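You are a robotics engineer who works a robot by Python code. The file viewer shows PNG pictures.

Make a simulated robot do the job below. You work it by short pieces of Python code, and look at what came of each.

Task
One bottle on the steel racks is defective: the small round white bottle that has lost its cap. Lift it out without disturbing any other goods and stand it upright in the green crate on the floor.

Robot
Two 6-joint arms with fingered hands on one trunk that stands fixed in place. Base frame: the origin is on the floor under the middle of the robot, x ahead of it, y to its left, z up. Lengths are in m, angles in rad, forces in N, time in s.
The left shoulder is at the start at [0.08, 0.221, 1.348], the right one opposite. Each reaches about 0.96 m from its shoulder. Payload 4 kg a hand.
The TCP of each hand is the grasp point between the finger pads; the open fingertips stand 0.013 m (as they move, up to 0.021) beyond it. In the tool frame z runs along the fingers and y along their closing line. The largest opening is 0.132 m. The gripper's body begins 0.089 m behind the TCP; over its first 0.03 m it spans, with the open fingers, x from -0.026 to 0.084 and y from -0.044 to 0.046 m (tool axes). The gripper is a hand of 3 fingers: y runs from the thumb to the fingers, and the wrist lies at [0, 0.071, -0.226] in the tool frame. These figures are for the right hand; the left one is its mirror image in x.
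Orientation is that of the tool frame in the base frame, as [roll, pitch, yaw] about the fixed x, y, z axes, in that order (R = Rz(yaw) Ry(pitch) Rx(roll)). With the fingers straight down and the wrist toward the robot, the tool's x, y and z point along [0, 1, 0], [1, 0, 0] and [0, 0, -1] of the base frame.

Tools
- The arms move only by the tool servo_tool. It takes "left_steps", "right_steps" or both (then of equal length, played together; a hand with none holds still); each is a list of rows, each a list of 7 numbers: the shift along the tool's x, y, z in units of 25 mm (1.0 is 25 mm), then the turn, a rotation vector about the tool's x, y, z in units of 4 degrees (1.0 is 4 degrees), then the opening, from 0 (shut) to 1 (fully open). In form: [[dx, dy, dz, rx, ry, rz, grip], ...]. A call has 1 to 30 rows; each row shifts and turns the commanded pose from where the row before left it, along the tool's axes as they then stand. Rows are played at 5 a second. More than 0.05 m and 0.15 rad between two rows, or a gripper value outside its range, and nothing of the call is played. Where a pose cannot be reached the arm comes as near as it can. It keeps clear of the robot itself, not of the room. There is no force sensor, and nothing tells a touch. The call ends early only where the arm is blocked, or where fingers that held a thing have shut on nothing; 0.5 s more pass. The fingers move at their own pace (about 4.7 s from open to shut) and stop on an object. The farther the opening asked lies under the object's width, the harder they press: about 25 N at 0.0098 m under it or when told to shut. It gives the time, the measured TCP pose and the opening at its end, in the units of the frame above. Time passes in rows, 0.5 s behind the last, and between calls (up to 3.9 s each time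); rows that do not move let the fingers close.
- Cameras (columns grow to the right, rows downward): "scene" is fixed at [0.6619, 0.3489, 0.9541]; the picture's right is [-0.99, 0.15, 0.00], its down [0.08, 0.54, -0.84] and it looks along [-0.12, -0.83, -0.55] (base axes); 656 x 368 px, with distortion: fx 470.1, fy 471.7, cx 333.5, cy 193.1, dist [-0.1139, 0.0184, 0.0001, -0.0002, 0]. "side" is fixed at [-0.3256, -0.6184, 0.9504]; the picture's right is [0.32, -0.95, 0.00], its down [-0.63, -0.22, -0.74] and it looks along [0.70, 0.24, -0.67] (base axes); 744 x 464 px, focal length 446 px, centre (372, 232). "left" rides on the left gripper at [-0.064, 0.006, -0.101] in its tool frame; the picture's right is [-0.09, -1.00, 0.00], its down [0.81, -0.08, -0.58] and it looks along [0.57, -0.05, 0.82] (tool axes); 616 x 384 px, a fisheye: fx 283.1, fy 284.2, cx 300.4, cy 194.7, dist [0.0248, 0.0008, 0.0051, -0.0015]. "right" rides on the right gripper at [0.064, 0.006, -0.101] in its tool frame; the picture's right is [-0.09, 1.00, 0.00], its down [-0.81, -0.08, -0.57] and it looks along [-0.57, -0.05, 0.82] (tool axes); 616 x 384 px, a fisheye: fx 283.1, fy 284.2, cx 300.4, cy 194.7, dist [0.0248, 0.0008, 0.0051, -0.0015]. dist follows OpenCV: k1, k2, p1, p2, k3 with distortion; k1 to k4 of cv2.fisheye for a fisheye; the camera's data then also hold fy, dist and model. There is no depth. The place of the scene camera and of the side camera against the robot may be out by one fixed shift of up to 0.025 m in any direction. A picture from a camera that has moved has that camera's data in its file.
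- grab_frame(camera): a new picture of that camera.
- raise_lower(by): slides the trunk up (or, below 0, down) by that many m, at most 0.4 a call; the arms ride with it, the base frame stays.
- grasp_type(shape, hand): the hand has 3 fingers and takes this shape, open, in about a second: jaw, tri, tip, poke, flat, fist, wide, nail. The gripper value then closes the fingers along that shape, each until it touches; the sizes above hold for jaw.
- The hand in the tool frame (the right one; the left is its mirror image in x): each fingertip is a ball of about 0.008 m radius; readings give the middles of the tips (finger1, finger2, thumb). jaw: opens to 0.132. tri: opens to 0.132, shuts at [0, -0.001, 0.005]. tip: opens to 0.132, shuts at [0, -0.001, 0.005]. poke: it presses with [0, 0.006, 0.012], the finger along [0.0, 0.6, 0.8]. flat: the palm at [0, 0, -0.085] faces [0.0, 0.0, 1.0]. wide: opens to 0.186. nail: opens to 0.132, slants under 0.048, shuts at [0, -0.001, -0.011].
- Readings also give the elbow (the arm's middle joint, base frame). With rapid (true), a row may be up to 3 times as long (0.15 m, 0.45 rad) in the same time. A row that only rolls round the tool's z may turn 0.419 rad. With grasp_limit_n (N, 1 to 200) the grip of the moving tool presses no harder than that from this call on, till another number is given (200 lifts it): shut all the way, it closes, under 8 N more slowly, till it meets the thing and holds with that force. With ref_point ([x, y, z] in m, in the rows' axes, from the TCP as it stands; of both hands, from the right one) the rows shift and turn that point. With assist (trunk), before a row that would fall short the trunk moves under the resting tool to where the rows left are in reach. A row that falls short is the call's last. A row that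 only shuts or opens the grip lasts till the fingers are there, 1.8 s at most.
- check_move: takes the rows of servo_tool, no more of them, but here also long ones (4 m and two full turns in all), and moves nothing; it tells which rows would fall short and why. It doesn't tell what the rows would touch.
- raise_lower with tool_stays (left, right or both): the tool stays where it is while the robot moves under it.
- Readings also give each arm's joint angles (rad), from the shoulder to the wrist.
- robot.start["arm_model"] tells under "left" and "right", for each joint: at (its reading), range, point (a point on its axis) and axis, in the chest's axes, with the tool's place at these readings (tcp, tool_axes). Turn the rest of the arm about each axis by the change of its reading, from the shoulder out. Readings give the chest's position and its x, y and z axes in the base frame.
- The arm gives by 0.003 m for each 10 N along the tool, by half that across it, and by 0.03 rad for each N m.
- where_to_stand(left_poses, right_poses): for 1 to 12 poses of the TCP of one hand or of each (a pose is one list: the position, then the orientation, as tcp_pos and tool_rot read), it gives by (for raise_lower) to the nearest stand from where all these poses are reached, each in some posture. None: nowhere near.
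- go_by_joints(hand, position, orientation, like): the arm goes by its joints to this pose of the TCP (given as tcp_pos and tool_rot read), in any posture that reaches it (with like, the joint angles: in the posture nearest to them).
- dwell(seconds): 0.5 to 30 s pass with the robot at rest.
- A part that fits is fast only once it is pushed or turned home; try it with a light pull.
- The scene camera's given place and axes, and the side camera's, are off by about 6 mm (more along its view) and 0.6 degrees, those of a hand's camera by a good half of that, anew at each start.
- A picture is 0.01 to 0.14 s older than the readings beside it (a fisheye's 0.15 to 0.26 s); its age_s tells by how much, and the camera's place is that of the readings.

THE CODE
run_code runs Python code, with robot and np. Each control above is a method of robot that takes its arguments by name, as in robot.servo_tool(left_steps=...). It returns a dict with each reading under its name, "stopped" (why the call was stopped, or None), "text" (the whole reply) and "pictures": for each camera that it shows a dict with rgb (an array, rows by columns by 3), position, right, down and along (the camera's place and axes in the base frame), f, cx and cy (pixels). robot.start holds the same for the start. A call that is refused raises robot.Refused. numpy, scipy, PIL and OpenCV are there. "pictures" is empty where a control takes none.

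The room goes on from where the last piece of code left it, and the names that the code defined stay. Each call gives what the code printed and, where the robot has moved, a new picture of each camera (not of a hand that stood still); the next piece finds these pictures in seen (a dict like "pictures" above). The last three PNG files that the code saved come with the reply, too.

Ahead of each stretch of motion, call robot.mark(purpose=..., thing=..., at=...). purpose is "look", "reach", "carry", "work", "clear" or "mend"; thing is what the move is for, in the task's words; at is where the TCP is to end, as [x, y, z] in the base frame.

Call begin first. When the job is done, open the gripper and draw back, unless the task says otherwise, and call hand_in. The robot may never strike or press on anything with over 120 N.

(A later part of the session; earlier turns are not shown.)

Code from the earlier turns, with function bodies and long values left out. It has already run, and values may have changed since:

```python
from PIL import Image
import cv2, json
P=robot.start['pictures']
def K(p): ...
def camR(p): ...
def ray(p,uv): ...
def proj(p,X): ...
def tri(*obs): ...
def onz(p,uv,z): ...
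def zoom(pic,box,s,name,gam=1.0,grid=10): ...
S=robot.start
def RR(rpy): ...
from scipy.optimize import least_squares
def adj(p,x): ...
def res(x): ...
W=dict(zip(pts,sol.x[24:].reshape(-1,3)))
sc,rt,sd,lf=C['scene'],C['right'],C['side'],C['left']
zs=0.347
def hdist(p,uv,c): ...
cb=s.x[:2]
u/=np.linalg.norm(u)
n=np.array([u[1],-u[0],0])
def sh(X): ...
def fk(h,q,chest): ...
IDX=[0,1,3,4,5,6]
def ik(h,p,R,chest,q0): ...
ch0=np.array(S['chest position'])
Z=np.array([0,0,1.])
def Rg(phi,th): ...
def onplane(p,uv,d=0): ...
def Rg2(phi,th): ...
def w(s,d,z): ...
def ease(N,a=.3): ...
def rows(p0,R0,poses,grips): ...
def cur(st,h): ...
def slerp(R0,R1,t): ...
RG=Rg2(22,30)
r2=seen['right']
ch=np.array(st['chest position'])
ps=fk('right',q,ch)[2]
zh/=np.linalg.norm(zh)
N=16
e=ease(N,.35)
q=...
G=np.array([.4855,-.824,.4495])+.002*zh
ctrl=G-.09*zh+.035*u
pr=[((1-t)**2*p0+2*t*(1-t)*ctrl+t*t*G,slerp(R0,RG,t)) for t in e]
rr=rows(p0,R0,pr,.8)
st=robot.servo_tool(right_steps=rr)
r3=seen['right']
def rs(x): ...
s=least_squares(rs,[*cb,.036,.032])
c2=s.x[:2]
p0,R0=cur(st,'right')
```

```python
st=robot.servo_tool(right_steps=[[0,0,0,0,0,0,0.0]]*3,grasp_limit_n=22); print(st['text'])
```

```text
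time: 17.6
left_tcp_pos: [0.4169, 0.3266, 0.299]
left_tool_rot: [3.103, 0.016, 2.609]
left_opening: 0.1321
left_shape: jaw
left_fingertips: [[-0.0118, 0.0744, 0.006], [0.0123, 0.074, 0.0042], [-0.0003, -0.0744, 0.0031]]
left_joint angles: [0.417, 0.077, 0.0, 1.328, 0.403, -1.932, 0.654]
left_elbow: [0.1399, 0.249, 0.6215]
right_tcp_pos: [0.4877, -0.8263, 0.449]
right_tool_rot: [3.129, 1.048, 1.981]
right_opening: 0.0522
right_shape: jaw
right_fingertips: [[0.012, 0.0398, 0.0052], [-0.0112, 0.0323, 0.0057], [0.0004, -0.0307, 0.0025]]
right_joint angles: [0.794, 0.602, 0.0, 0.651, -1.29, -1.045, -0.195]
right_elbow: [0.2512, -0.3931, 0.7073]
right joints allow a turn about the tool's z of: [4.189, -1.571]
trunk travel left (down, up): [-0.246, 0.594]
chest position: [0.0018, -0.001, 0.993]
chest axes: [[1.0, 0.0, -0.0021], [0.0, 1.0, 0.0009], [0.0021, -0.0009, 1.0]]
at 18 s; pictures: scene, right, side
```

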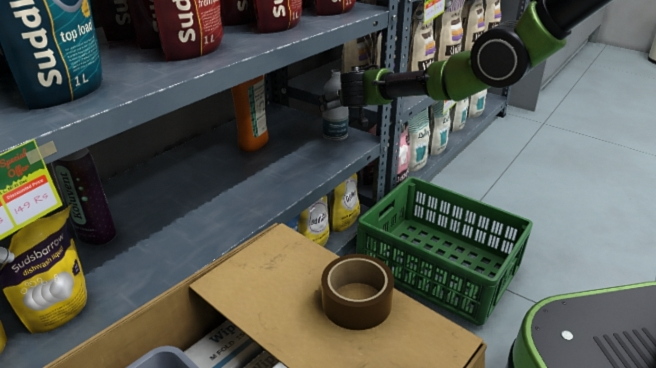

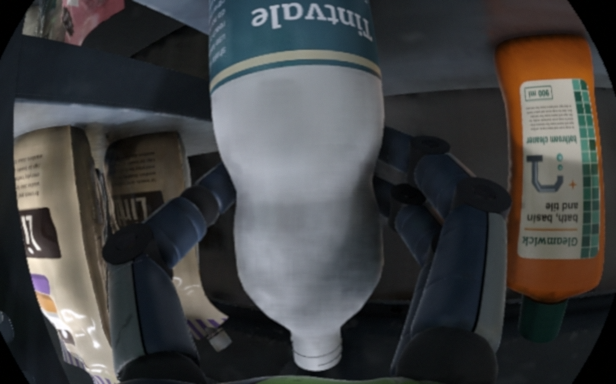

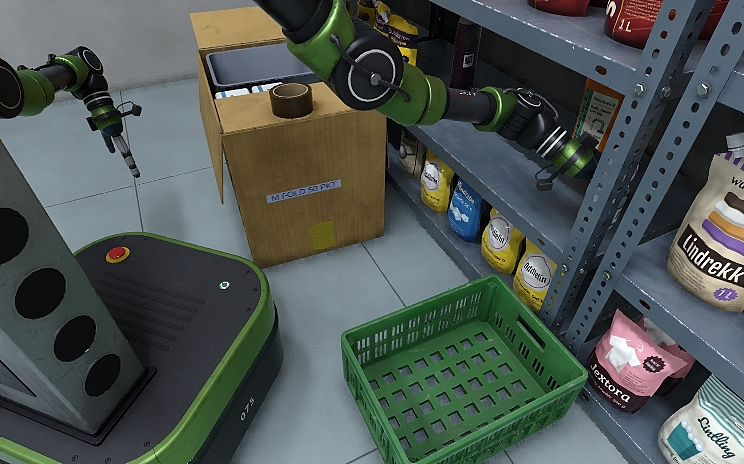

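```python
from scipy.interpolate import CubicSpline
r4=seen['right']; pG,RGm=cur(st,'right')
def spline(ptsl,e):
    A=np.array(ptsl); t=np.r_[0,np.cumsum(np.linalg.norm(np.diff(A,axis=0),axis=1))]; return CubicSpline(t/t[-1],A,bc_type='natural')(e)
e=ease(9,.4); pE=w(.068,.075,.472); ctrl=pG+.026*Z
pr=[((1-t)**2*pG+2*t*(1-t)*ctrl+t*t*pE,RGm) for t in e]
print([sh(p) for p,_ in pr])
robot.mark(purpose='carry',thing='the small round white bottle that has lost its cap',at=[float(v) for v in pE])
st=robot.servo_tool(right_steps=rows(pG,RGm,pr,0.0)); print(st['text'])
```

```text
[array([0.032, 0.131, 0.451]), array([0.032, 0.13 , 0.455]), array([0.034, 0.127, 0.461]), array([0.038, 0.121, 0.466]), array([0.044, 0.112, 0.469]), array([0.051, 0.101, 0.472]), array([0.059, 0.088, 0.472]), array([0.066, 0.079, 0.472]), array([0.068, 0.075, 0.472])]
time: 20.0
left_tcp_pos: [0.4145, 0.3275, 0.3009]
left_tool_rot: [3.103, 0.016, 2.609]
left_opening: 0.1321
left_shape: jaw
left_fingertips: [[-0.0118, 0.0744, 0.006], [0.0123, 0.074, 0.0042], [-0.0003, -0.0744, 0.0031]]
left_joint angles: [0.417, 0.077, 0.0, 1.328, 0.403, -1.932, 0.654]
left_elbow: [0.1399, 0.249, 0.6215]
right_tcp_pos: [0.4711, -0.7608, 0.4745]
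right_tool_rot: [3.132, 1.053, 1.983]
right_opening: 0.0105
right_shape: jaw
right_fingertips: [[0.0122, 0.0123, 0.0016], [-0.0126, 0.0032, 0.0018], [-0.0002, -0.004, -0.0002]]
right_joint angles: [0.726, 0.346, 0.0, 1.143, -1.182, -1.187, -0.414]
right_elbow: [0.2025, -0.3308, 0.6539]
right joints allow a turn about the tool's z of: [3.84, -1.745]
trunk travel left (down, up): [-0.246, 0.594]
chest position: [0.0017, -0.0006, 0.9931]
chest axes: [[1.0, 0.0001, -0.002], [-0.0001, 1.0, 0.0005], [0.002, -0.0005, 1.0]]
at 20 s; pictures: scene, right, side
```

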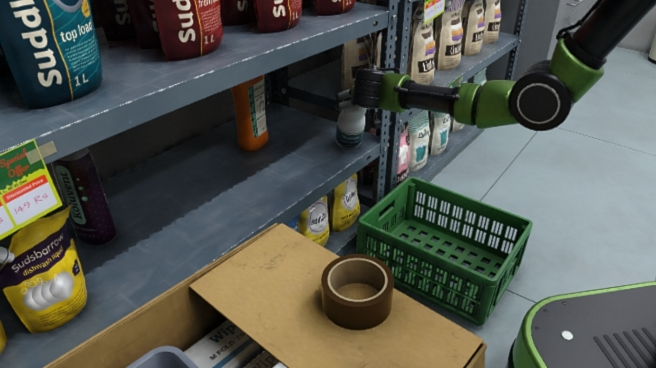

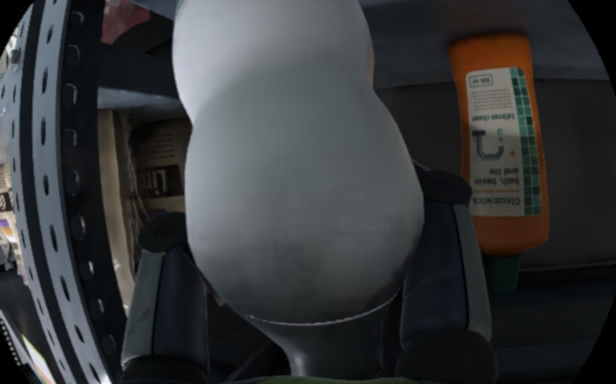

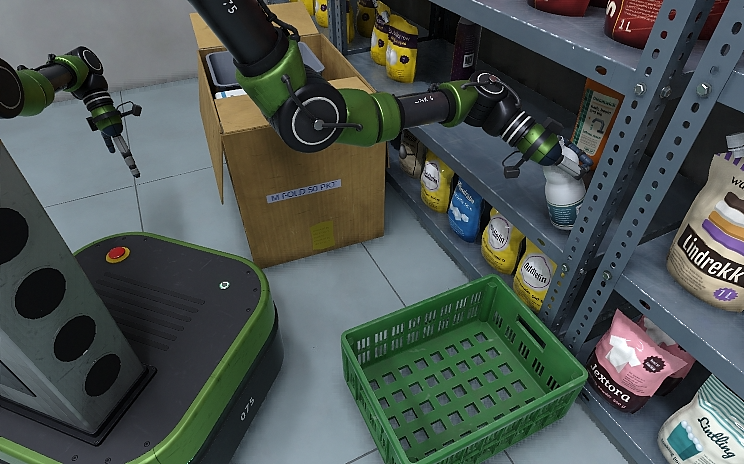

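```python
g={c:robot.grab_frame(camera=c) for c in('scene','side','right')}
print(g['right']['text'])
pic={c:g[c]['pictures'][c] for c in g}
zoom(pic['scene'],(315,55,415,160),9,'a.png',.6,5)
zoom(pic['side'],(495,110,625,245),7,'b.png',.7,5)
zoom(pic['right'],(0,0,616,384),2,'c.png',.6,20)
```

```text
taken
at 20 s; pictures: a.png, b.png, c.png
```

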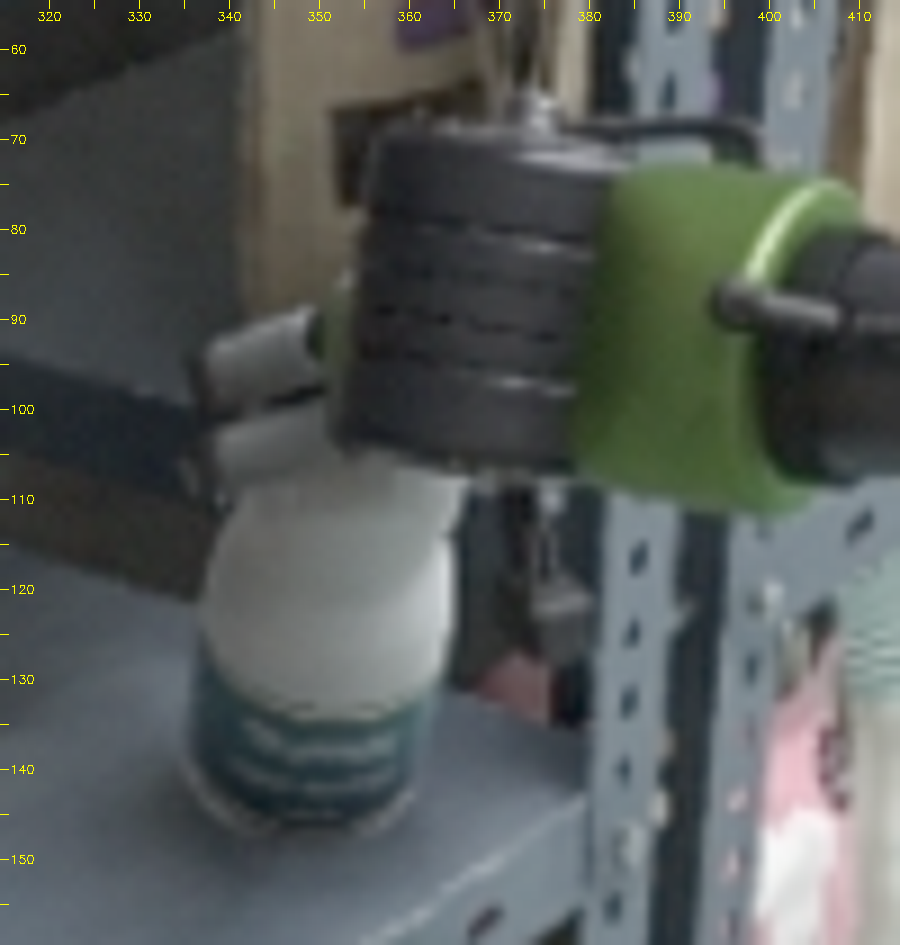

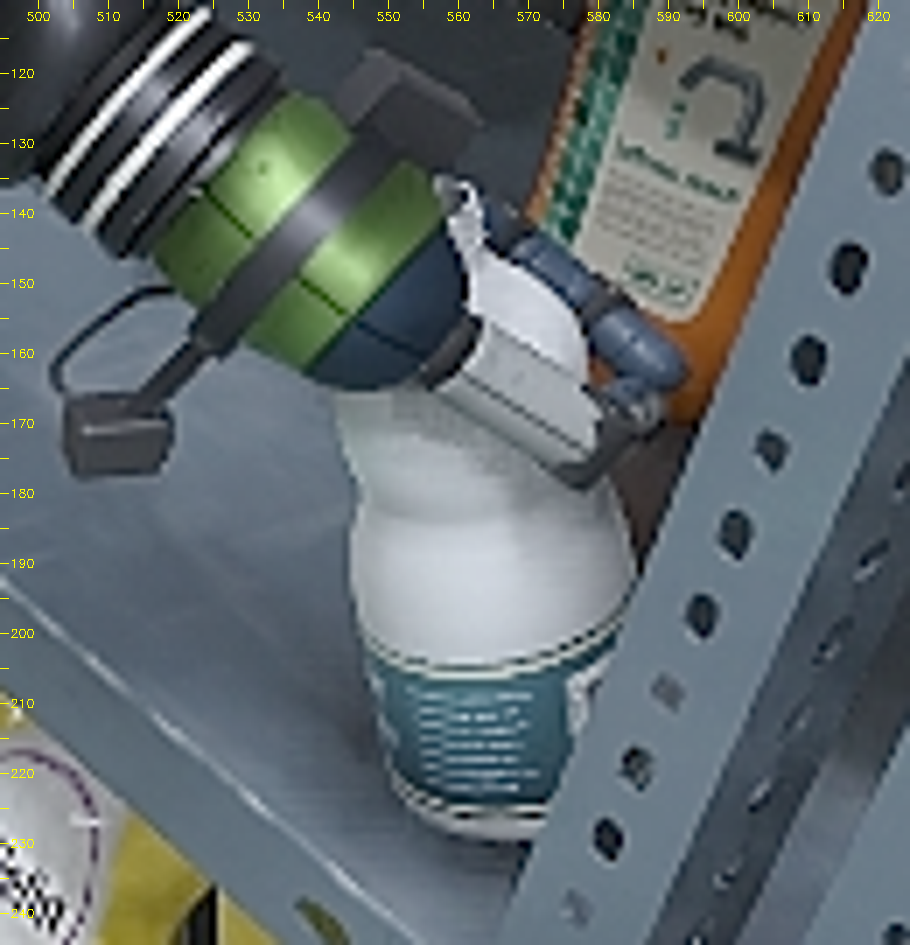

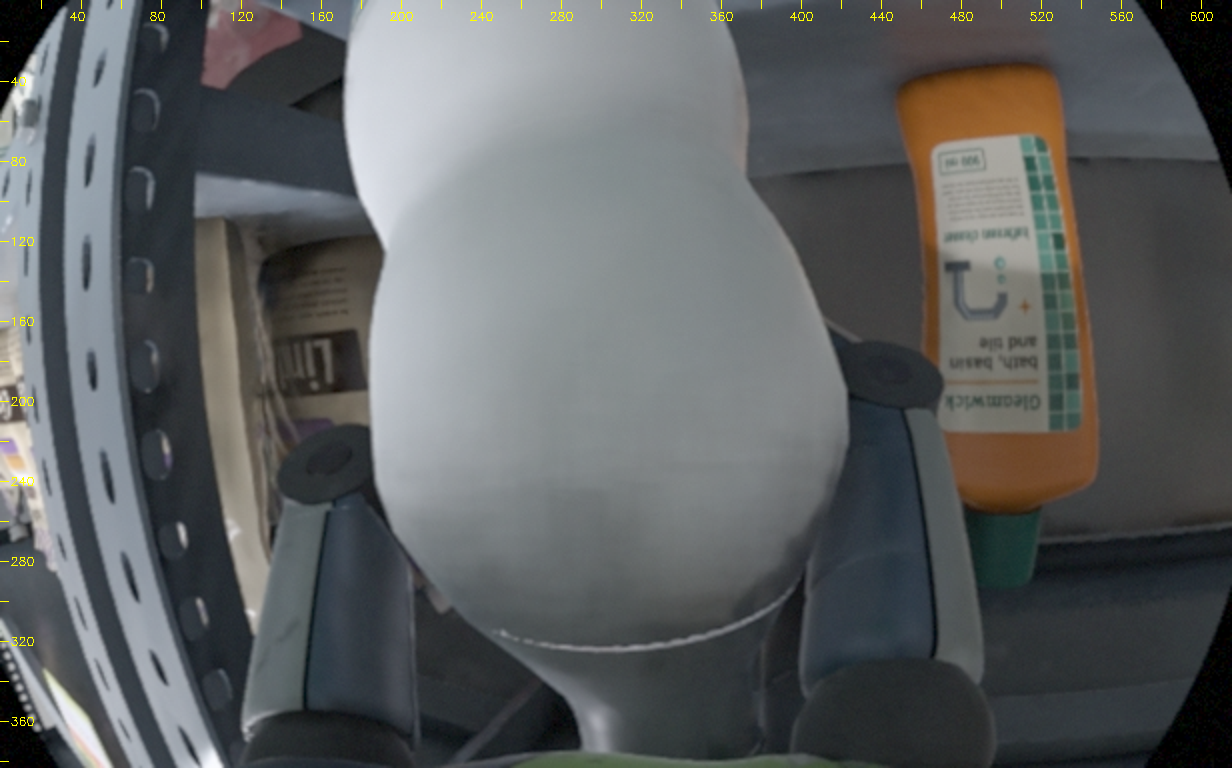

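```python
PH=np.array([(0,.031),(.004,.035),(.008,.0362),(.068,.0362),(.08,.0352),(.09,.0328),(.102,.029),(.112,.031),(.128,.0325),(.136,.032),(.146,.0275),(.156,.0205),(.166,.0125),(.188,.012)])
def sil(p,uv,b,a):
    o,d=ray(p,uv); t0=(b+.09*a-o)@d; t=t0+np.linspace(-.13,.13,521); t=t[t>0]
    X=o+t[:,None]*d-b; h=X@a; r=np.linalg.norm(X-h[:,None]*a,axis=1)
    dr=r-np.interp(h,PH[:,0],PH[:,1]); dh=np.maximum(-h,h-.188)
    sdf=np.where((dr>0)&(dh>0),np.hypot(dr,dh),np.maximum(dr,dh)); return sdf.min()
def fitb(obs,b0,a0):
    def un(x): a=np.array([x[3],x[4],1.]); return x[:3],a/np.linalg.norm(a)
    s=least_squares(lambda x:[sil(p,uv,*un(x)) for p,uv in obs],[*b0,a0[0]/a0[2],a0[1]/a0[2]],diff_step=1e-4,x_scale=[1,1,1,10,10]); return (*un(s.x),s.fun)
def overlay(p,rgb,b,a,box,s,name):
    im=Image.fromarray((255*(rgb/255.)**.7).astype(np.uint8)).crop(box); im=np.array(im.resize((im.width*s,im.height*s),Image.BICUBIC))
    e1=np.cross(a,[1,0,0]);e1/=np.linalg.norm(e1);e2=np.cross(a,e1);an=np.linspace(0,2*np.pi,48)
    for h,r in PH:
        uv=proj(p,b+h*a+r*(np.outer(np.cos(an),e1)+np.outer(np.sin(an),e2)))
        cv2.polylines(im,[((uv-box[:2]+.5)*s).astype(np.int32)],True,(255,0,0),1)
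    Image.fromarray(im).save(name)
r5=pic['right']
obs=[(r5,uv) for uv in[(171.5,50),(178,90),(191,123),(184.5,190),(190,255),(226,303),(280,345),(372,50),(372.5,88),(405,140),(423,210),(405,275),(361,3)]]
obs+=[(sd,uv) for uv in[(542.5,168),(544.5,190),(546.5,205),(550,221),(558,228),(568,229.5),(585,190),(577,154),(568,146.5)]]
obs+=[(sc,uv) for uv in[(337,120),(335,138),(348,147.5),(359.5,144),(365,122),(366.5,108)]]
b,a,f=fitb(obs,[.47,-.77,.35],[-.1,.4,1]); p0,R0=cur(st,'right')
print(f.round(4).tolist()); print('base',b,sh(b),'axis',a,'tilt',np.degrees(np.arccos(a[2])),'in sh',a@u,a@n)
print('lowest',b[2]-.033*np.hypot(a[0],a[1]))
print('tool: base',R0.T@(b-p0),'axis',R0.T@a,'waist',R0.T@(b+.102*a-p0),'bulb',R0.T@(b+.13*a-p0),'top',R0.T@(b+.188*a-p0))
overlay(sc,pic['scene']['rgb'],b,a,(315,55,415,160),7,'a.png');overlay(sd,pic['side']['rgb'],b,a,(495,110,625,245),6,'b.png');overlay(r5,r5['rgb'],b,a,(0,0,616,384),2,'c.png')
```

```text
[-0.0019, -0.0018, -0.0018, -0.0014, -0.0003, -0.0003, -0.0014, -0.0015, -0.0021, -0.0012, -0.0011, -0.0012, -0.0011, 0.0018, 0.0018, 0.0016, 0.0003, -0.0001, -0.0005, -0.0025, -0.0002, 0.0009, -0.0006, -0.0003, -0.0043, -0.0008, 0.0011, 0.0017]
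base [ 0.457 -0.766  0.359] [0.054 0.067 0.359] axis [-0.015  0.362  0.932] tilt 21.218067109899145 in sh 0.25029154962338773 -0.26141761882600645
lowest 0.3471220922162163
tool: base [ 0.101 -0.015  0.056] axis [-0.643  0.138 -0.753] waist [ 0.035 -0.001 -0.021] bulb [ 0.017  0.003 -0.042] top [-0.02   0.011 -0.085]
at 20 s; pictures: a.png, b.png, c.png
```

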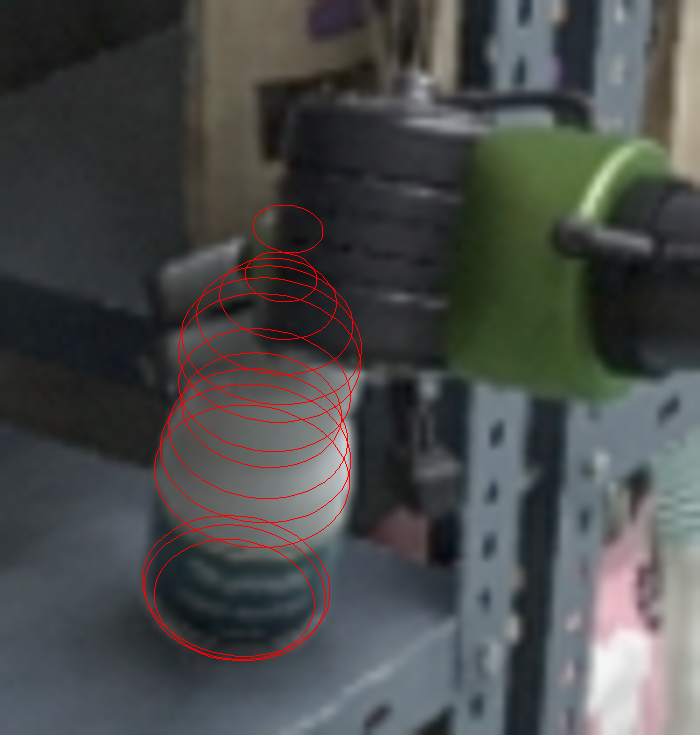

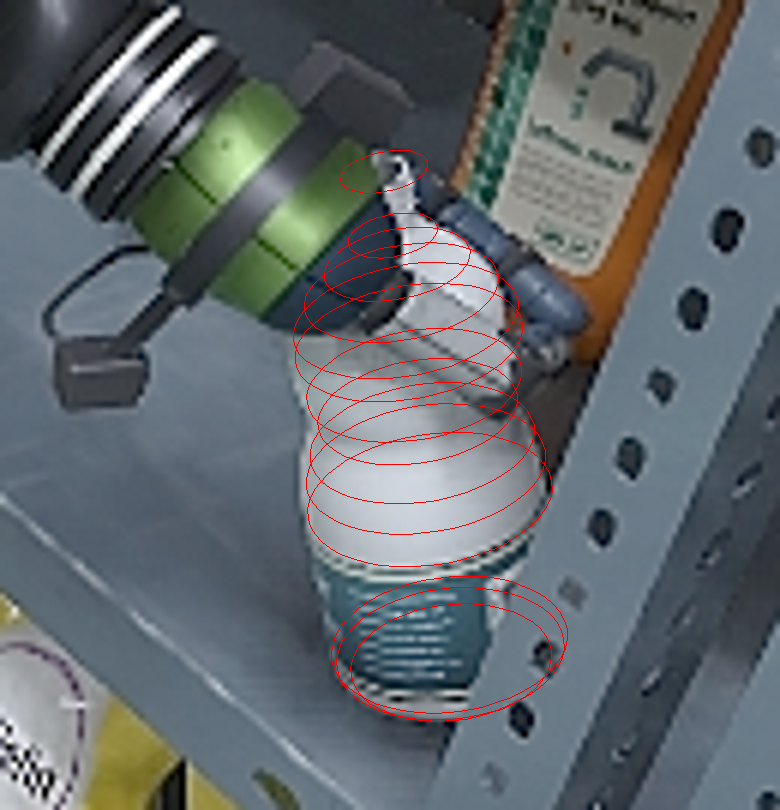

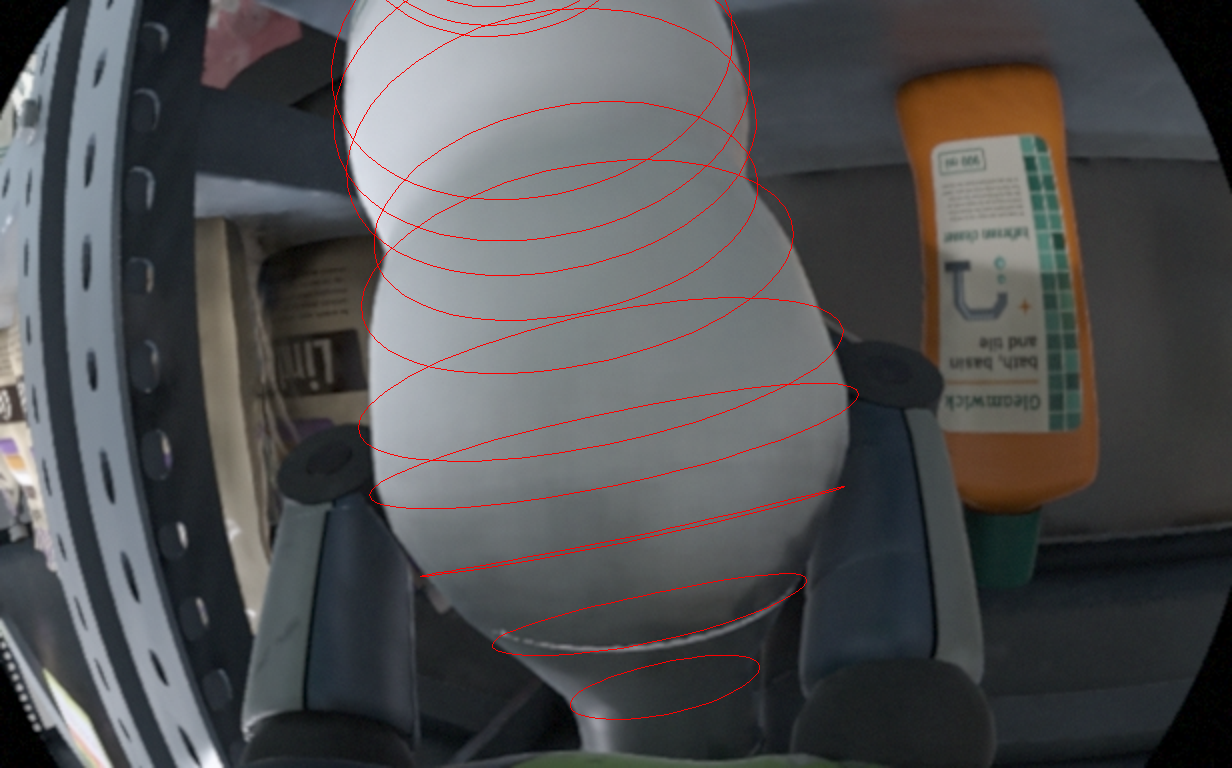

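```python
p5,R5=p0.copy(),R0.copy(); b5,a5=b.copy(),a.copy()
def toolpt(p,uv,pt,Rt,x):
    o,d=ray(p,uv); o=Rt.T@(o-pt); d=Rt.T@d; return (o+d*(x-o[0])/d[0]).round(4)
pl0,Rl0=cur(S,'left'); pr0,Rr0=cur(S,'right')
print('open, scene/left: finger',[toolpt(sc,uv,pl0,Rl0,.018) for uv in[(592,144),(556,186),(537,213)]],'thumb',[toolpt(sc,uv,pl0,Rl0,.0) for uv in[(636,145),(643,171),(641,196)]])
print('open  f',[toolpt(P['right'],uv,pr0,Rr0,.023) for uv in[(492,194),(471,147)]],'t',toolpt(P['right'],(117,246),pr0,Rr0,.011))
print('.052  f',[toolpt(r4,uv,pG,RGm,.023) for uv in[(484,190),(431,145)]],'t',toolpt(r4,(125,242),pG,RGm,.011),toolpt(r4,(203,203),pG,RGm,.0))
print('.0105 f',[toolpt(r5,uv,p5,R5,.023) for uv in[(444,185),(418,183),(471,191),(445,375)]],'t',toolpt(r5,(165,230),p5,R5,.011),toolpt(r5,(165,395),p5,R5,.011))
print('inner edges f',[toolpt(r5,uv,p5,R5,.012) for uv in[(403,285),(400,335)]],'outer',[toolpt(r5,uv,p5,R5,.012) for uv in[(470,215),(491,330)]])
print('inner edges t',[toolpt(r5,uv,p5,R5,0) for uv in[(205,285),(208,360)]],'outer',[toolpt(r5,uv,p5,R5,0) for uv in[(143,255),(121,360)]])
print('side thumb',[toolpt(sd,uv,p5,R5,0) for uv in[(559,160),(579,174),(585,168)]],'f2',[toolpt(sd,uv,p5,R5,-.012) for uv in[(567,142),(581,154),(589,161),(583,166)]])
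zoom(r4,(90,90,520,384),3,'a.png',.5,20)
```

```text
open, scene/left: finger [array([ 0.018,  0.032, -0.092]), array([ 0.018,  0.058, -0.048]), array([ 0.018,  0.07 , -0.017])] thumb [array([ 0.   , -0.037, -0.077]), array([ 0.   , -0.059, -0.045]), array([ 0.   , -0.071, -0.012])]
open  f [array([ 0.023,  0.053, -0.048]), array([ 0.023,  0.062, -0.021])] t [ 0.011 -0.058 -0.046]
.052  f [array([ 0.023,  0.052, -0.046]), array([ 0.023,  0.047, -0.018])] t [ 0.011 -0.058 -0.044] [ 0.    -0.042 -0.01 ]
.0105 f [array([ 0.023,  0.041, -0.044]), array([ 0.023,  0.034, -0.042]), array([ 0.023,  0.047, -0.048]), array([ 0.023,  0.023, -0.09 ])] t [ 0.011 -0.042 -0.04 ] [ 0.011 -0.025 -0.089]
inner edges f [array([ 0.012,  0.025, -0.065]), array([ 0.012,  0.021, -0.077])] outer [array([ 0.012,  0.052, -0.045]), array([ 0.012,  0.041, -0.081])]
inner edges t [array([ 0.   , -0.028, -0.053]), array([ 0.   , -0.022, -0.076])] outer [array([ 0.   , -0.057, -0.04 ]), array([ 0.   , -0.048, -0.08 ])]
side thumb [array([ 0.   , -0.034, -0.088]), array([ 0.   , -0.051, -0.048]), array([ 0.   , -0.002, -0.002])] f2 [array([-0.012,  0.049, -0.033]), array([-0.012,  0.023, -0.01 ]), array([-0.012,  0.007,  0.002]), array([-0.012, -0.039, -0.044])]
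at 20 s; pictures: a.png
```

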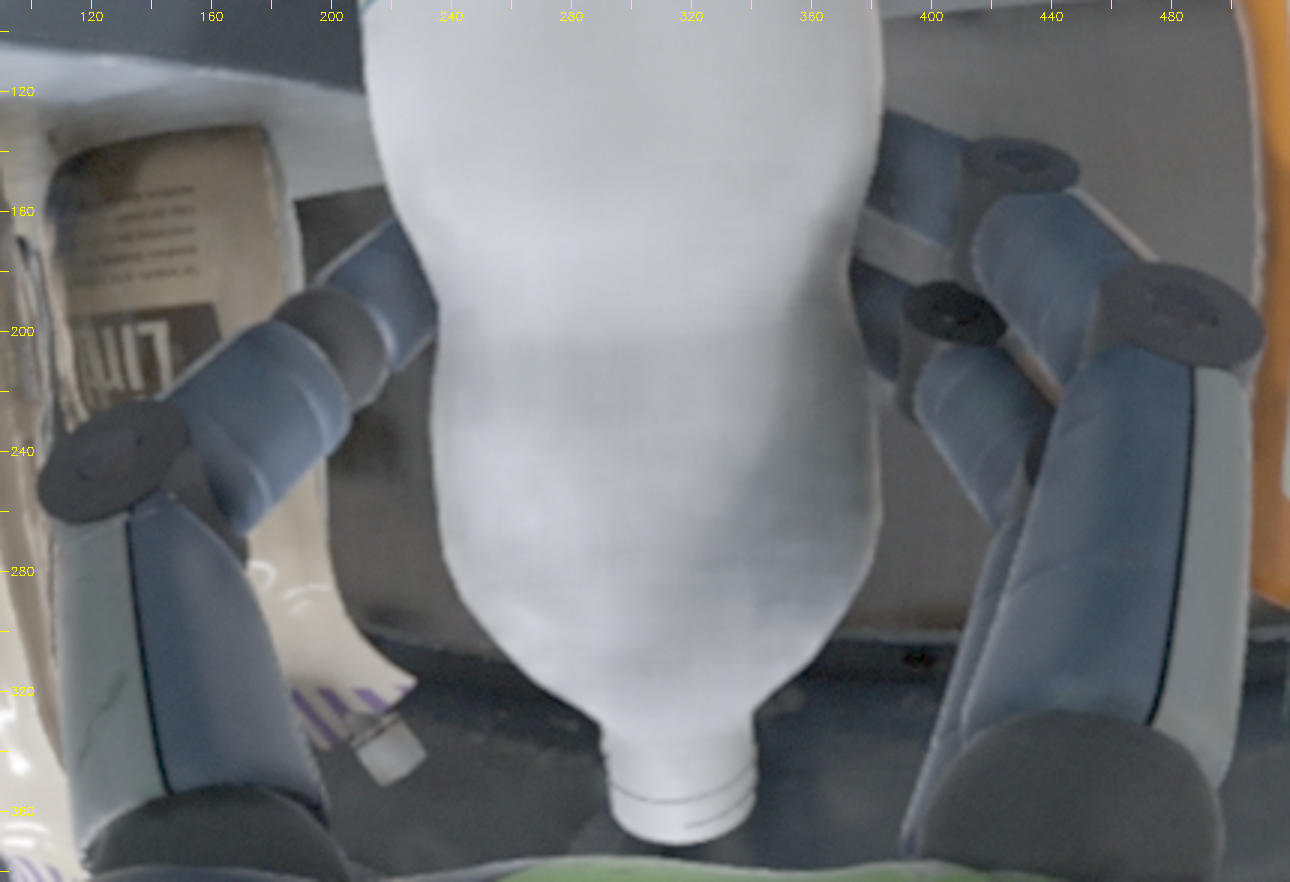

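```python
e=ease(11,.45); pE=p5+np.array([.002,-.042,0.001])
pr=[(p5+(pE-p5)*t,R5) for t in e]
robot.mark(purpose='mend',thing='the small round white bottle that has lost its cap',at=[float(v) for v in pE])
st=robot.servo_tool(right_steps=rows(p5,R5,pr,np.linspace(.16,.36,11))); print(st['text'])
```

```text
time: 23.1
left_tcp_pos: [0.4145, 0.3274, 0.301]
left_tool_rot: [3.103, 0.016, 2.609]
left_opening: 0.1321
left_shape: jaw
left_fingertips: [[-0.0118, 0.0744, 0.006], [0.0123, 0.074, 0.0042], [-0.0003, -0.0744, 0.0031]]
left_joint angles: [0.417, 0.077, 0.0, 1.328, 0.403, -1.932, 0.654]
left_elbow: [0.1399, 0.249, 0.6215]
right_tcp_pos: [0.4729, -0.8008, 0.4729]
right_tool_rot: [3.133, 1.05, 1.984]
right_opening: 0.0463
right_shape: jaw
right_fingertips: [[0.012, 0.0321, 0.0059], [-0.0119, 0.0311, 0.0053], [0.0004, -0.033, 0.0031]]
right_joint angles: [0.78, 0.447, 0.0, 0.986, -1.199, -1.117, -0.384]
right_elbow: [0.218, -0.3583, 0.674]
right joints allow a turn about the tool's z of: [4.014, -1.745]
trunk travel left (down, up): [-0.246, 0.594]
chest position: [0.0017, -0.0008, 0.993]
chest axes: [[1.0, 0.0, -0.002], [0.0, 1.0, 0.0008], [0.002, -0.0008, 1.0]]
at 23 s; pictures: scene, right, side
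```

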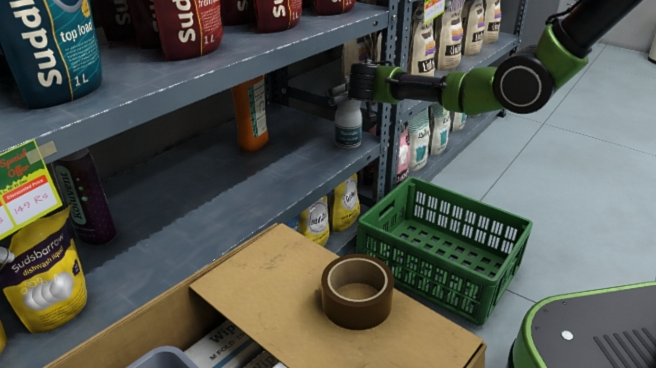

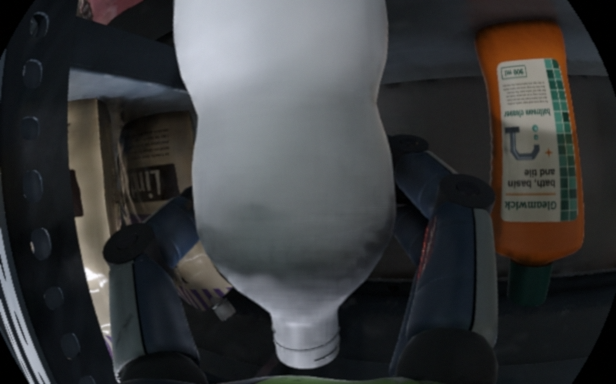

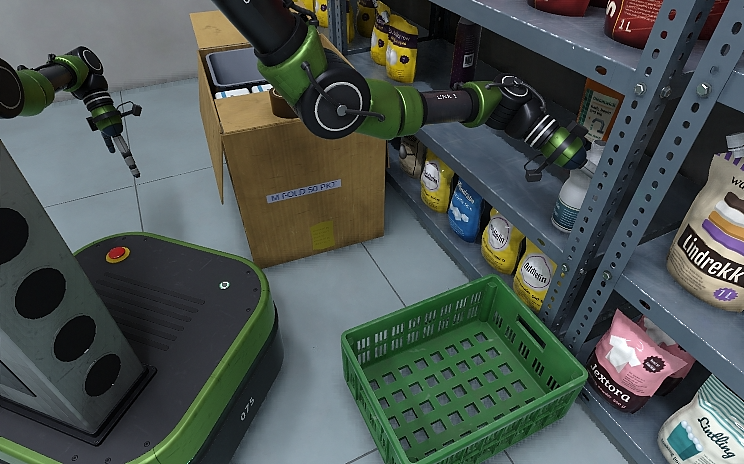

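```python
pic6=dict(seen); r6=seen['right']; p6,R6=cur(st,'right'); st6=st
zoom(pic6['scene'],(315,55,415,160),9,'a.png',.6,5)
zoom(pic6['side'],(440,60,630,245),6,'b.png',.7,5)
zoom(r6,(0,0,616,384),2,'c.png',.6,20)
```

```text
at 23 s; pictures: a.png, b.png, c.png
```

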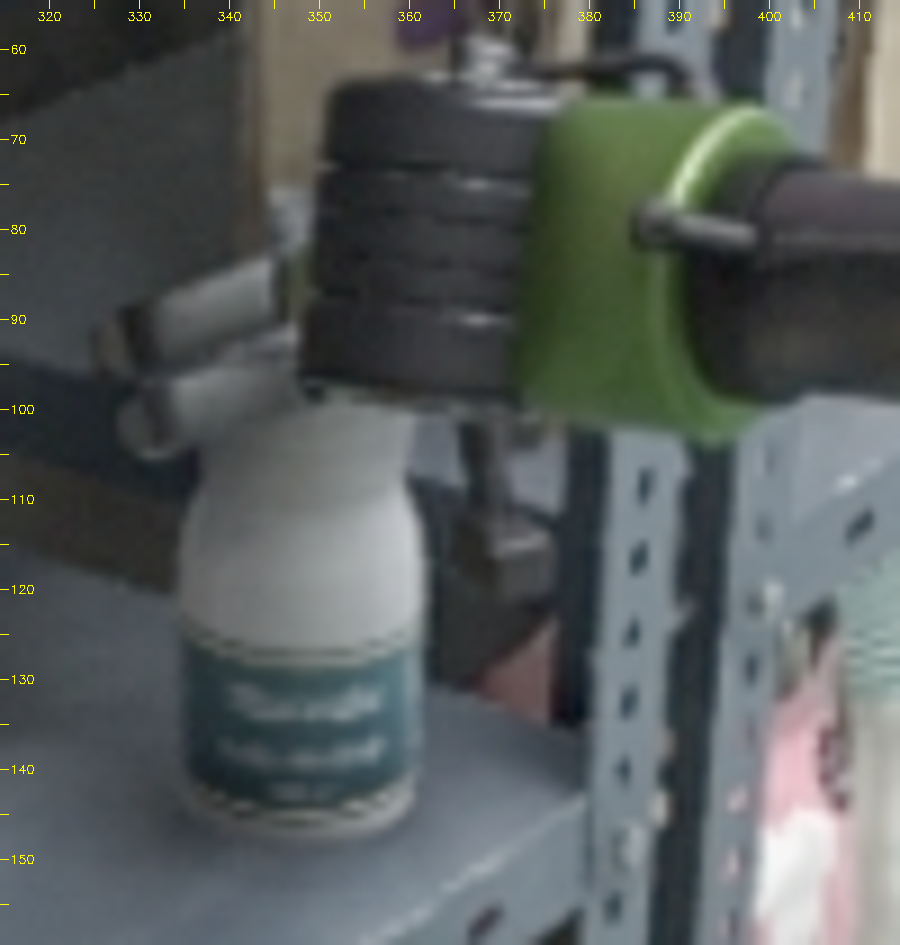

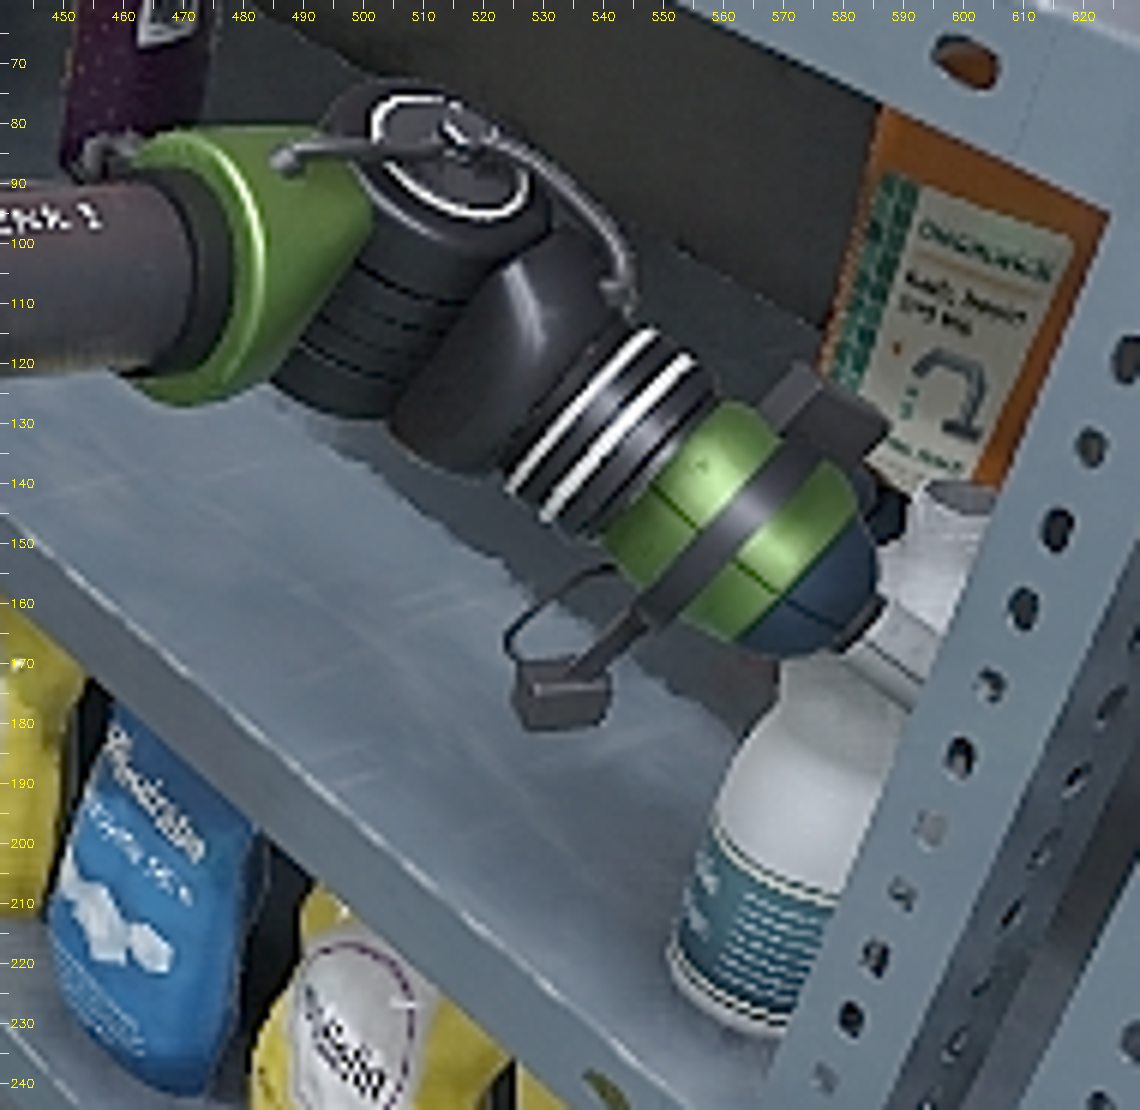

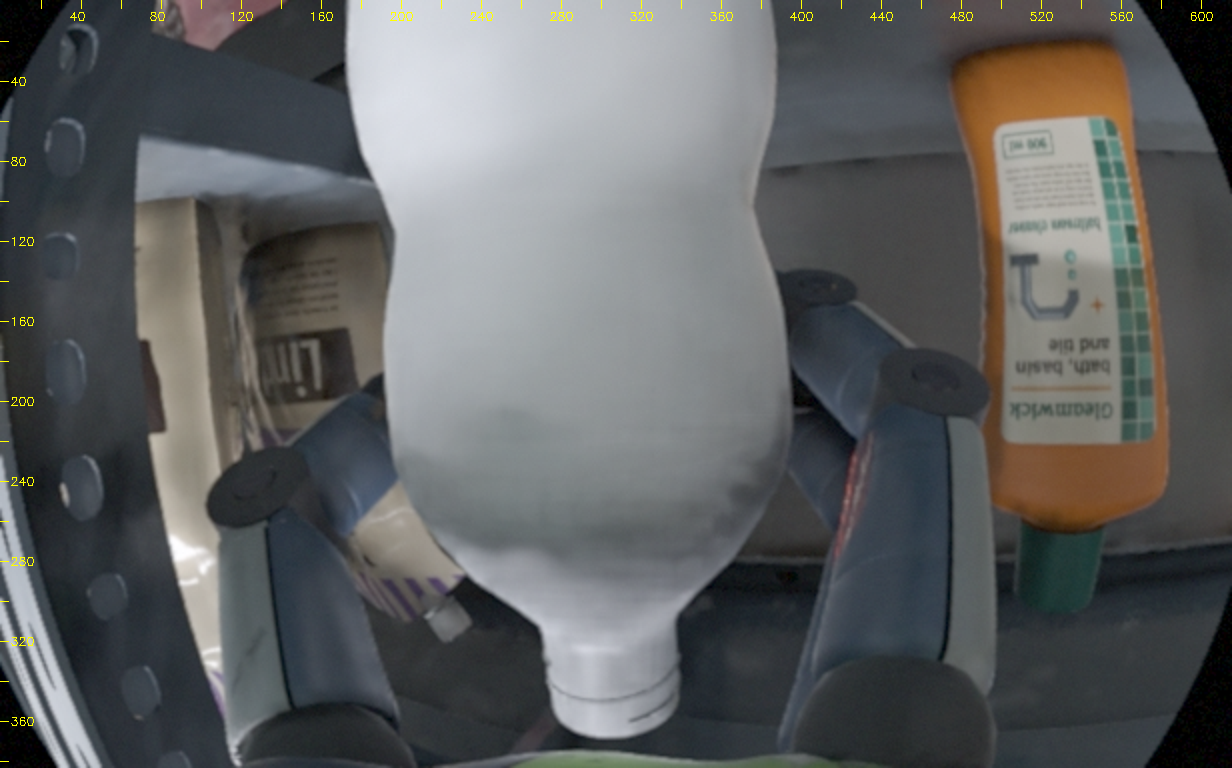

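```python
obs5=obs
obs6=[(r6,uv) for uv in[(172.5,20),(179,70),(196,115),(191,175),(199,237),(225,277),(271,325),(275,352),(387,20),(383,62),(376,100),(391,155),(393,220),(373,268),(338.5,320),(339,350),(307,368)]]
obs6+=[(sd,uv) for uv in[(551,220),(558,195),(563,184),(569.3,175),(557,228.5),(567,232),(592,143),(599,139.3)]]
obs6+=[(sc,uv) for uv in[(334.3,120),(335,140),(348,148),(361,140),(362,120),(359.7,106),(336.7,106)]]
b,a,f=fitb(obs6,[.457,-.768,.347],[.01,.01,1]); print(f.round(4).tolist()); print(b.round(4).tolist(),a,sh(b),np.degrees(np.arccos(a[2])))
# joint fit with hand camera offset (tool frame)
def hc(p,Rt,x): return adj(p,np.r_[Rt@x[:3],Rt@x[3:6]])
obs3=[(r3,uv) for uv in[(214,95),(384,85),(238,250),(383.5,245),(239,192),(375,180),(318,371),(294,345),(342,340)]]
obs3+=[(sc,uv) for uv in[(321.6,120),(347.7,120),(335,139.7),(322.7,90),(346.6,90)]]+[(sd,uv) for uv in[(629.1,189.6),(639.1,165.9),(618.4,219.6)]]
def jr(x):
    r=[]
    for ob,rc,Rt,bb,aa in[(obs6,r6,R6,np.r_[x[6:8],x[10]],Z),(obs3,r3,RGm,np.r_[x[8:10],x[10]],Z)]:
        c=hc(rc,Rt,x)
        r+=[sil(c,uv,bb,aa)/.0007 if p is rc else sil(p,uv,bb,aa)/.002 for p,uv in ob]
    return np.r_[r,x[:3]/.004,x[3:6]/.007,(x[10]-.347)/.002]
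s=least_squares(lambda y:jr(y-1),1+np.r_[np.zeros(6),b[:2],cb,.347],diff_step=2e-5); xh=s.x-1; print(xh.round(4).tolist(),s.fun.round(1))
c6=xh[6:8]; print('axis in tool (first grasp)',RGm.T@(np.r_[xh[8:10],pG[2]]-pG))
# crate clearance
rimc=[W['A'],W['B'],np.array([-.0285,-.578,.172]),W['C']]
rim=np.vstack([np.linspace(rimc[i],rimc[(i+1)%4],80) for i in range(4)])
wall=np.vstack([rim-Z*k for k in np.arange(0,.16,.01)])
def segd(Pn,a,b):
    t=np.clip((Pn-a)@(b-a)/((b-a)@(b-a)+1e-12),0,1); return np.linalg.norm(Pn-a-t[:,None]*(b-a),axis=1).min()
def clear(q,ch):
    p,R,ps=fk('right',q,ch); wv=ps[5]; fa=ps[4]-wv; fa/=np.linalg.norm(fa)
    return np.array([segd(wall,wv,wv)-.053,segd(wall,wv,wv+.07*fa)-.043,segd(wall,wv,ps[4])-.032,segd(wall,p+R@[0,0,-.125],p+R@[0,0,-.125])-.05,segd(wall,p+R@[.075,.006,-.11],p+R@[.07,0,-.135])-.022,min(segd(wall,p+R@[0,k*.06,0],p+R@[0,k*.06,-.05]) for k in(-1,1))-.014])-.007
for dz in(-.53,-.56,-.59):
  for th in(0,10,20):
    for phi,s_,d_ in[(0,-.03,-.12),(10,-.05,-.12)]:
        R=Rg2(phi,th); pt=w(s_,d_,.12)+.045*R[:,2]
        q,er=ik('right',pt,R,ch0+dz*Z,[1.2,0,0,.8,-2.4,-.7,.8]); print(dz,th,phi,q[IDX],round(er,3),clear(q,ch0+dz*Z))
```

```text
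[-0.0027, -0.0021, -0.0023, -0.002, -0.0023, -0.0016, -0.0004, -0.0, -0.002, -0.0022, -0.0023, -0.002, -0.0027, -0.0015, -0.0013, -0.0013, -0.0029, 0.001, 0.0024, 0.003, 0.0015, 0.0006, -0.0029, 0.0036, 0.0001, -0.0007, -0.0022, -0.002, 0.0001, 0.0016, 0.0004, -0.0015]
[0.4581, -0.7677, 0.3477] [ 0.011 -0.016  1.   ] [0.053 0.069 0.348] 1.1154755071726152
[0.003, 0.0003, -0.0081, 0.0019, 0.005, -0.0021, 0.4582, -0.7674, 0.4864, -0.8182, 0.3494] [ 0.1 -0.1 -1.   0.  -0.4  1.  -0.4 -0.   0.2 -1.1 -1.2  0.3 -0.6  1.5 -0.1 -0.  -1.7  0.6  0.6  0.7 -0.1  0.7 -0.8  0.4 -0.3  0.1 -1.1 -0.5 -0.   0.3 -0.6
  0.1  0.1  0.9 -0.5 -1.  -0.2  0.4  0.8  0.  -0.7 -0.3 -0.1 -0.9 -0.1 -0.4 -0.5  0.1  0.9  0.8  0.1 -2.   0.3  0.7 -0.3  1.2]
axis in tool (first grasp) [ 0.004  0.002 -0.007]
-0.53 0 0 [ 1.238  0.333  0.211 -2.86  -0.976  1.397] 0.038 [0.027 0.032 0.043 0.073 0.102 0.036]
-0.53 0 10 [ 1.194  0.345  0.211 -2.61  -1.003  1.268] 0.041 [0.018 0.025 0.036 0.066 0.097 0.025]
-0.53 10 0 [ 1.236  0.349  0.211 -2.83  -0.869  1.279] 0.016 [0.03  0.037 0.048 0.069 0.097 0.03 ]
-0.53 10 10 [ 1.192  0.362  0.211 -2.557 -0.903  1.135] 0.02 [0.021 0.029 0.04  0.063 0.095 0.022]
-0.53 20 0 [ 1.227  0.263  0.437 -2.701 -0.642  1.051] 0.0 [0.034 0.041 0.052 0.067 0.094 0.026]
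-0.53 20 10 [ 1.185  0.374  0.23  -2.459 -0.794  0.959] 0.0 [0.025 0.034 0.045 0.06  0.092 0.018]
-0.56 0 0 [ 1.236  0.341  0.218 -2.862 -1.     1.411] 0.016 [0.029 0.024 0.035 0.07  0.098 0.029]
-0.56 0 10 [ 1.194  0.356  0.211 -2.617 -1.031  1.283] 0.019 [0.02  0.021 0.032 0.063 0.093 0.022]
-0.56 10 0 [ 1.238  0.224  0.501 -2.795 -0.739  1.227] 0.0 [0.033 0.025 0.034 0.066 0.094 0.024]
-0.56 10 10 [ 1.191  0.282  0.403 -2.517 -0.841  1.074] 0.0 [0.023 0.023 0.034 0.06  0.091 0.016]
-0.56 20 0 [ 1.227  0.11   0.802 -2.527 -0.459  0.848] 0.0 [0.034 0.036 0.046 0.067 0.094 0.026]
-0.56 20 10 [ 1.185  0.144  0.755 -2.197 -0.589  0.622] 0.0 [0.025 0.03  0.041 0.06  0.092 0.018]
-0.59 0 0 [ 1.242  0.221  0.498 -2.85  -0.872  1.379] 0.0 [0.033 0.016 0.013 0.066 0.094 0.024]
-0.59 0 10 [ 1.193  0.278  0.404 -2.59  -0.966  1.233] 0.0 [0.023 0.016 0.024 0.06  0.09  0.015]
-0.59 10 0 [ 1.238  0.086  0.83  -2.696 -0.561  1.104] 0.0 [0.033 0.014 0.017 0.066 0.094 0.024]
-0.59 10 10 [ 1.191  0.118  0.789 -2.364 -0.671  0.865] 0.0 [0.023 0.016 0.026 0.06  0.091 0.016]
-0.59 20 0 [ 1.227  0.03   1.016 -2.323 -0.358  0.626] 0.0 [0.034 0.028 0.033 0.067 0.094 0.026]
-0.59 20 10 [ 1.184  0.059  0.98  -2.001 -0.518  0.392] 0.0 [0.025 0.026 0.037 0.06  0.092 0.018]
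at 23 s; pictures: none, as the robot has not moved
```

```python
ch=np.array(st['chest position']); q6=np.array(st['right_joint angles'])
for phi,th,hz in[(22,12,.45),(18,14,.45),(22,12,.494),(22,12,.48)]:
    R=Rg2(phi,th); pt=np.r_[c6,hz]+.041*R[:,2]
    q,er=ik('right',pt,R,ch,q6); print(phi,th,hz,q[IDX],round(er,4),sh(fk('right',q,ch)[2][5]))
print(R6.T@(np.r_[c6,.494]-p6))
# crate floor height from hole corners
zoom(seen['side'],(430,320,540,420),9,'a.png',.7,5); zoom(seen['scene'],(392,210,492,280),10,'b.png',.7,5)
```

```text
22 12 0.45 [ 0.764  0.602  0.393 -1.698 -1.086  0.431] 0.0 [ 0.187 -0.072  0.488]
18 14 0.45 [ 0.785  0.508  0.588 -1.661 -0.987  0.288] 0.0 [ 0.176 -0.08   0.495]
22 12 0.494 [ 0.764  0.443  0.821 -1.553 -1.071  0.126] 0.0 [ 0.187 -0.072  0.532]
22 12 0.48 [ 0.764  0.473  0.726 -1.588 -1.071  0.199] 0.0 [ 0.187 -0.072  0.518]
[-0.     0.    -0.042]
at 23 s; pictures: a.png, b.png
```

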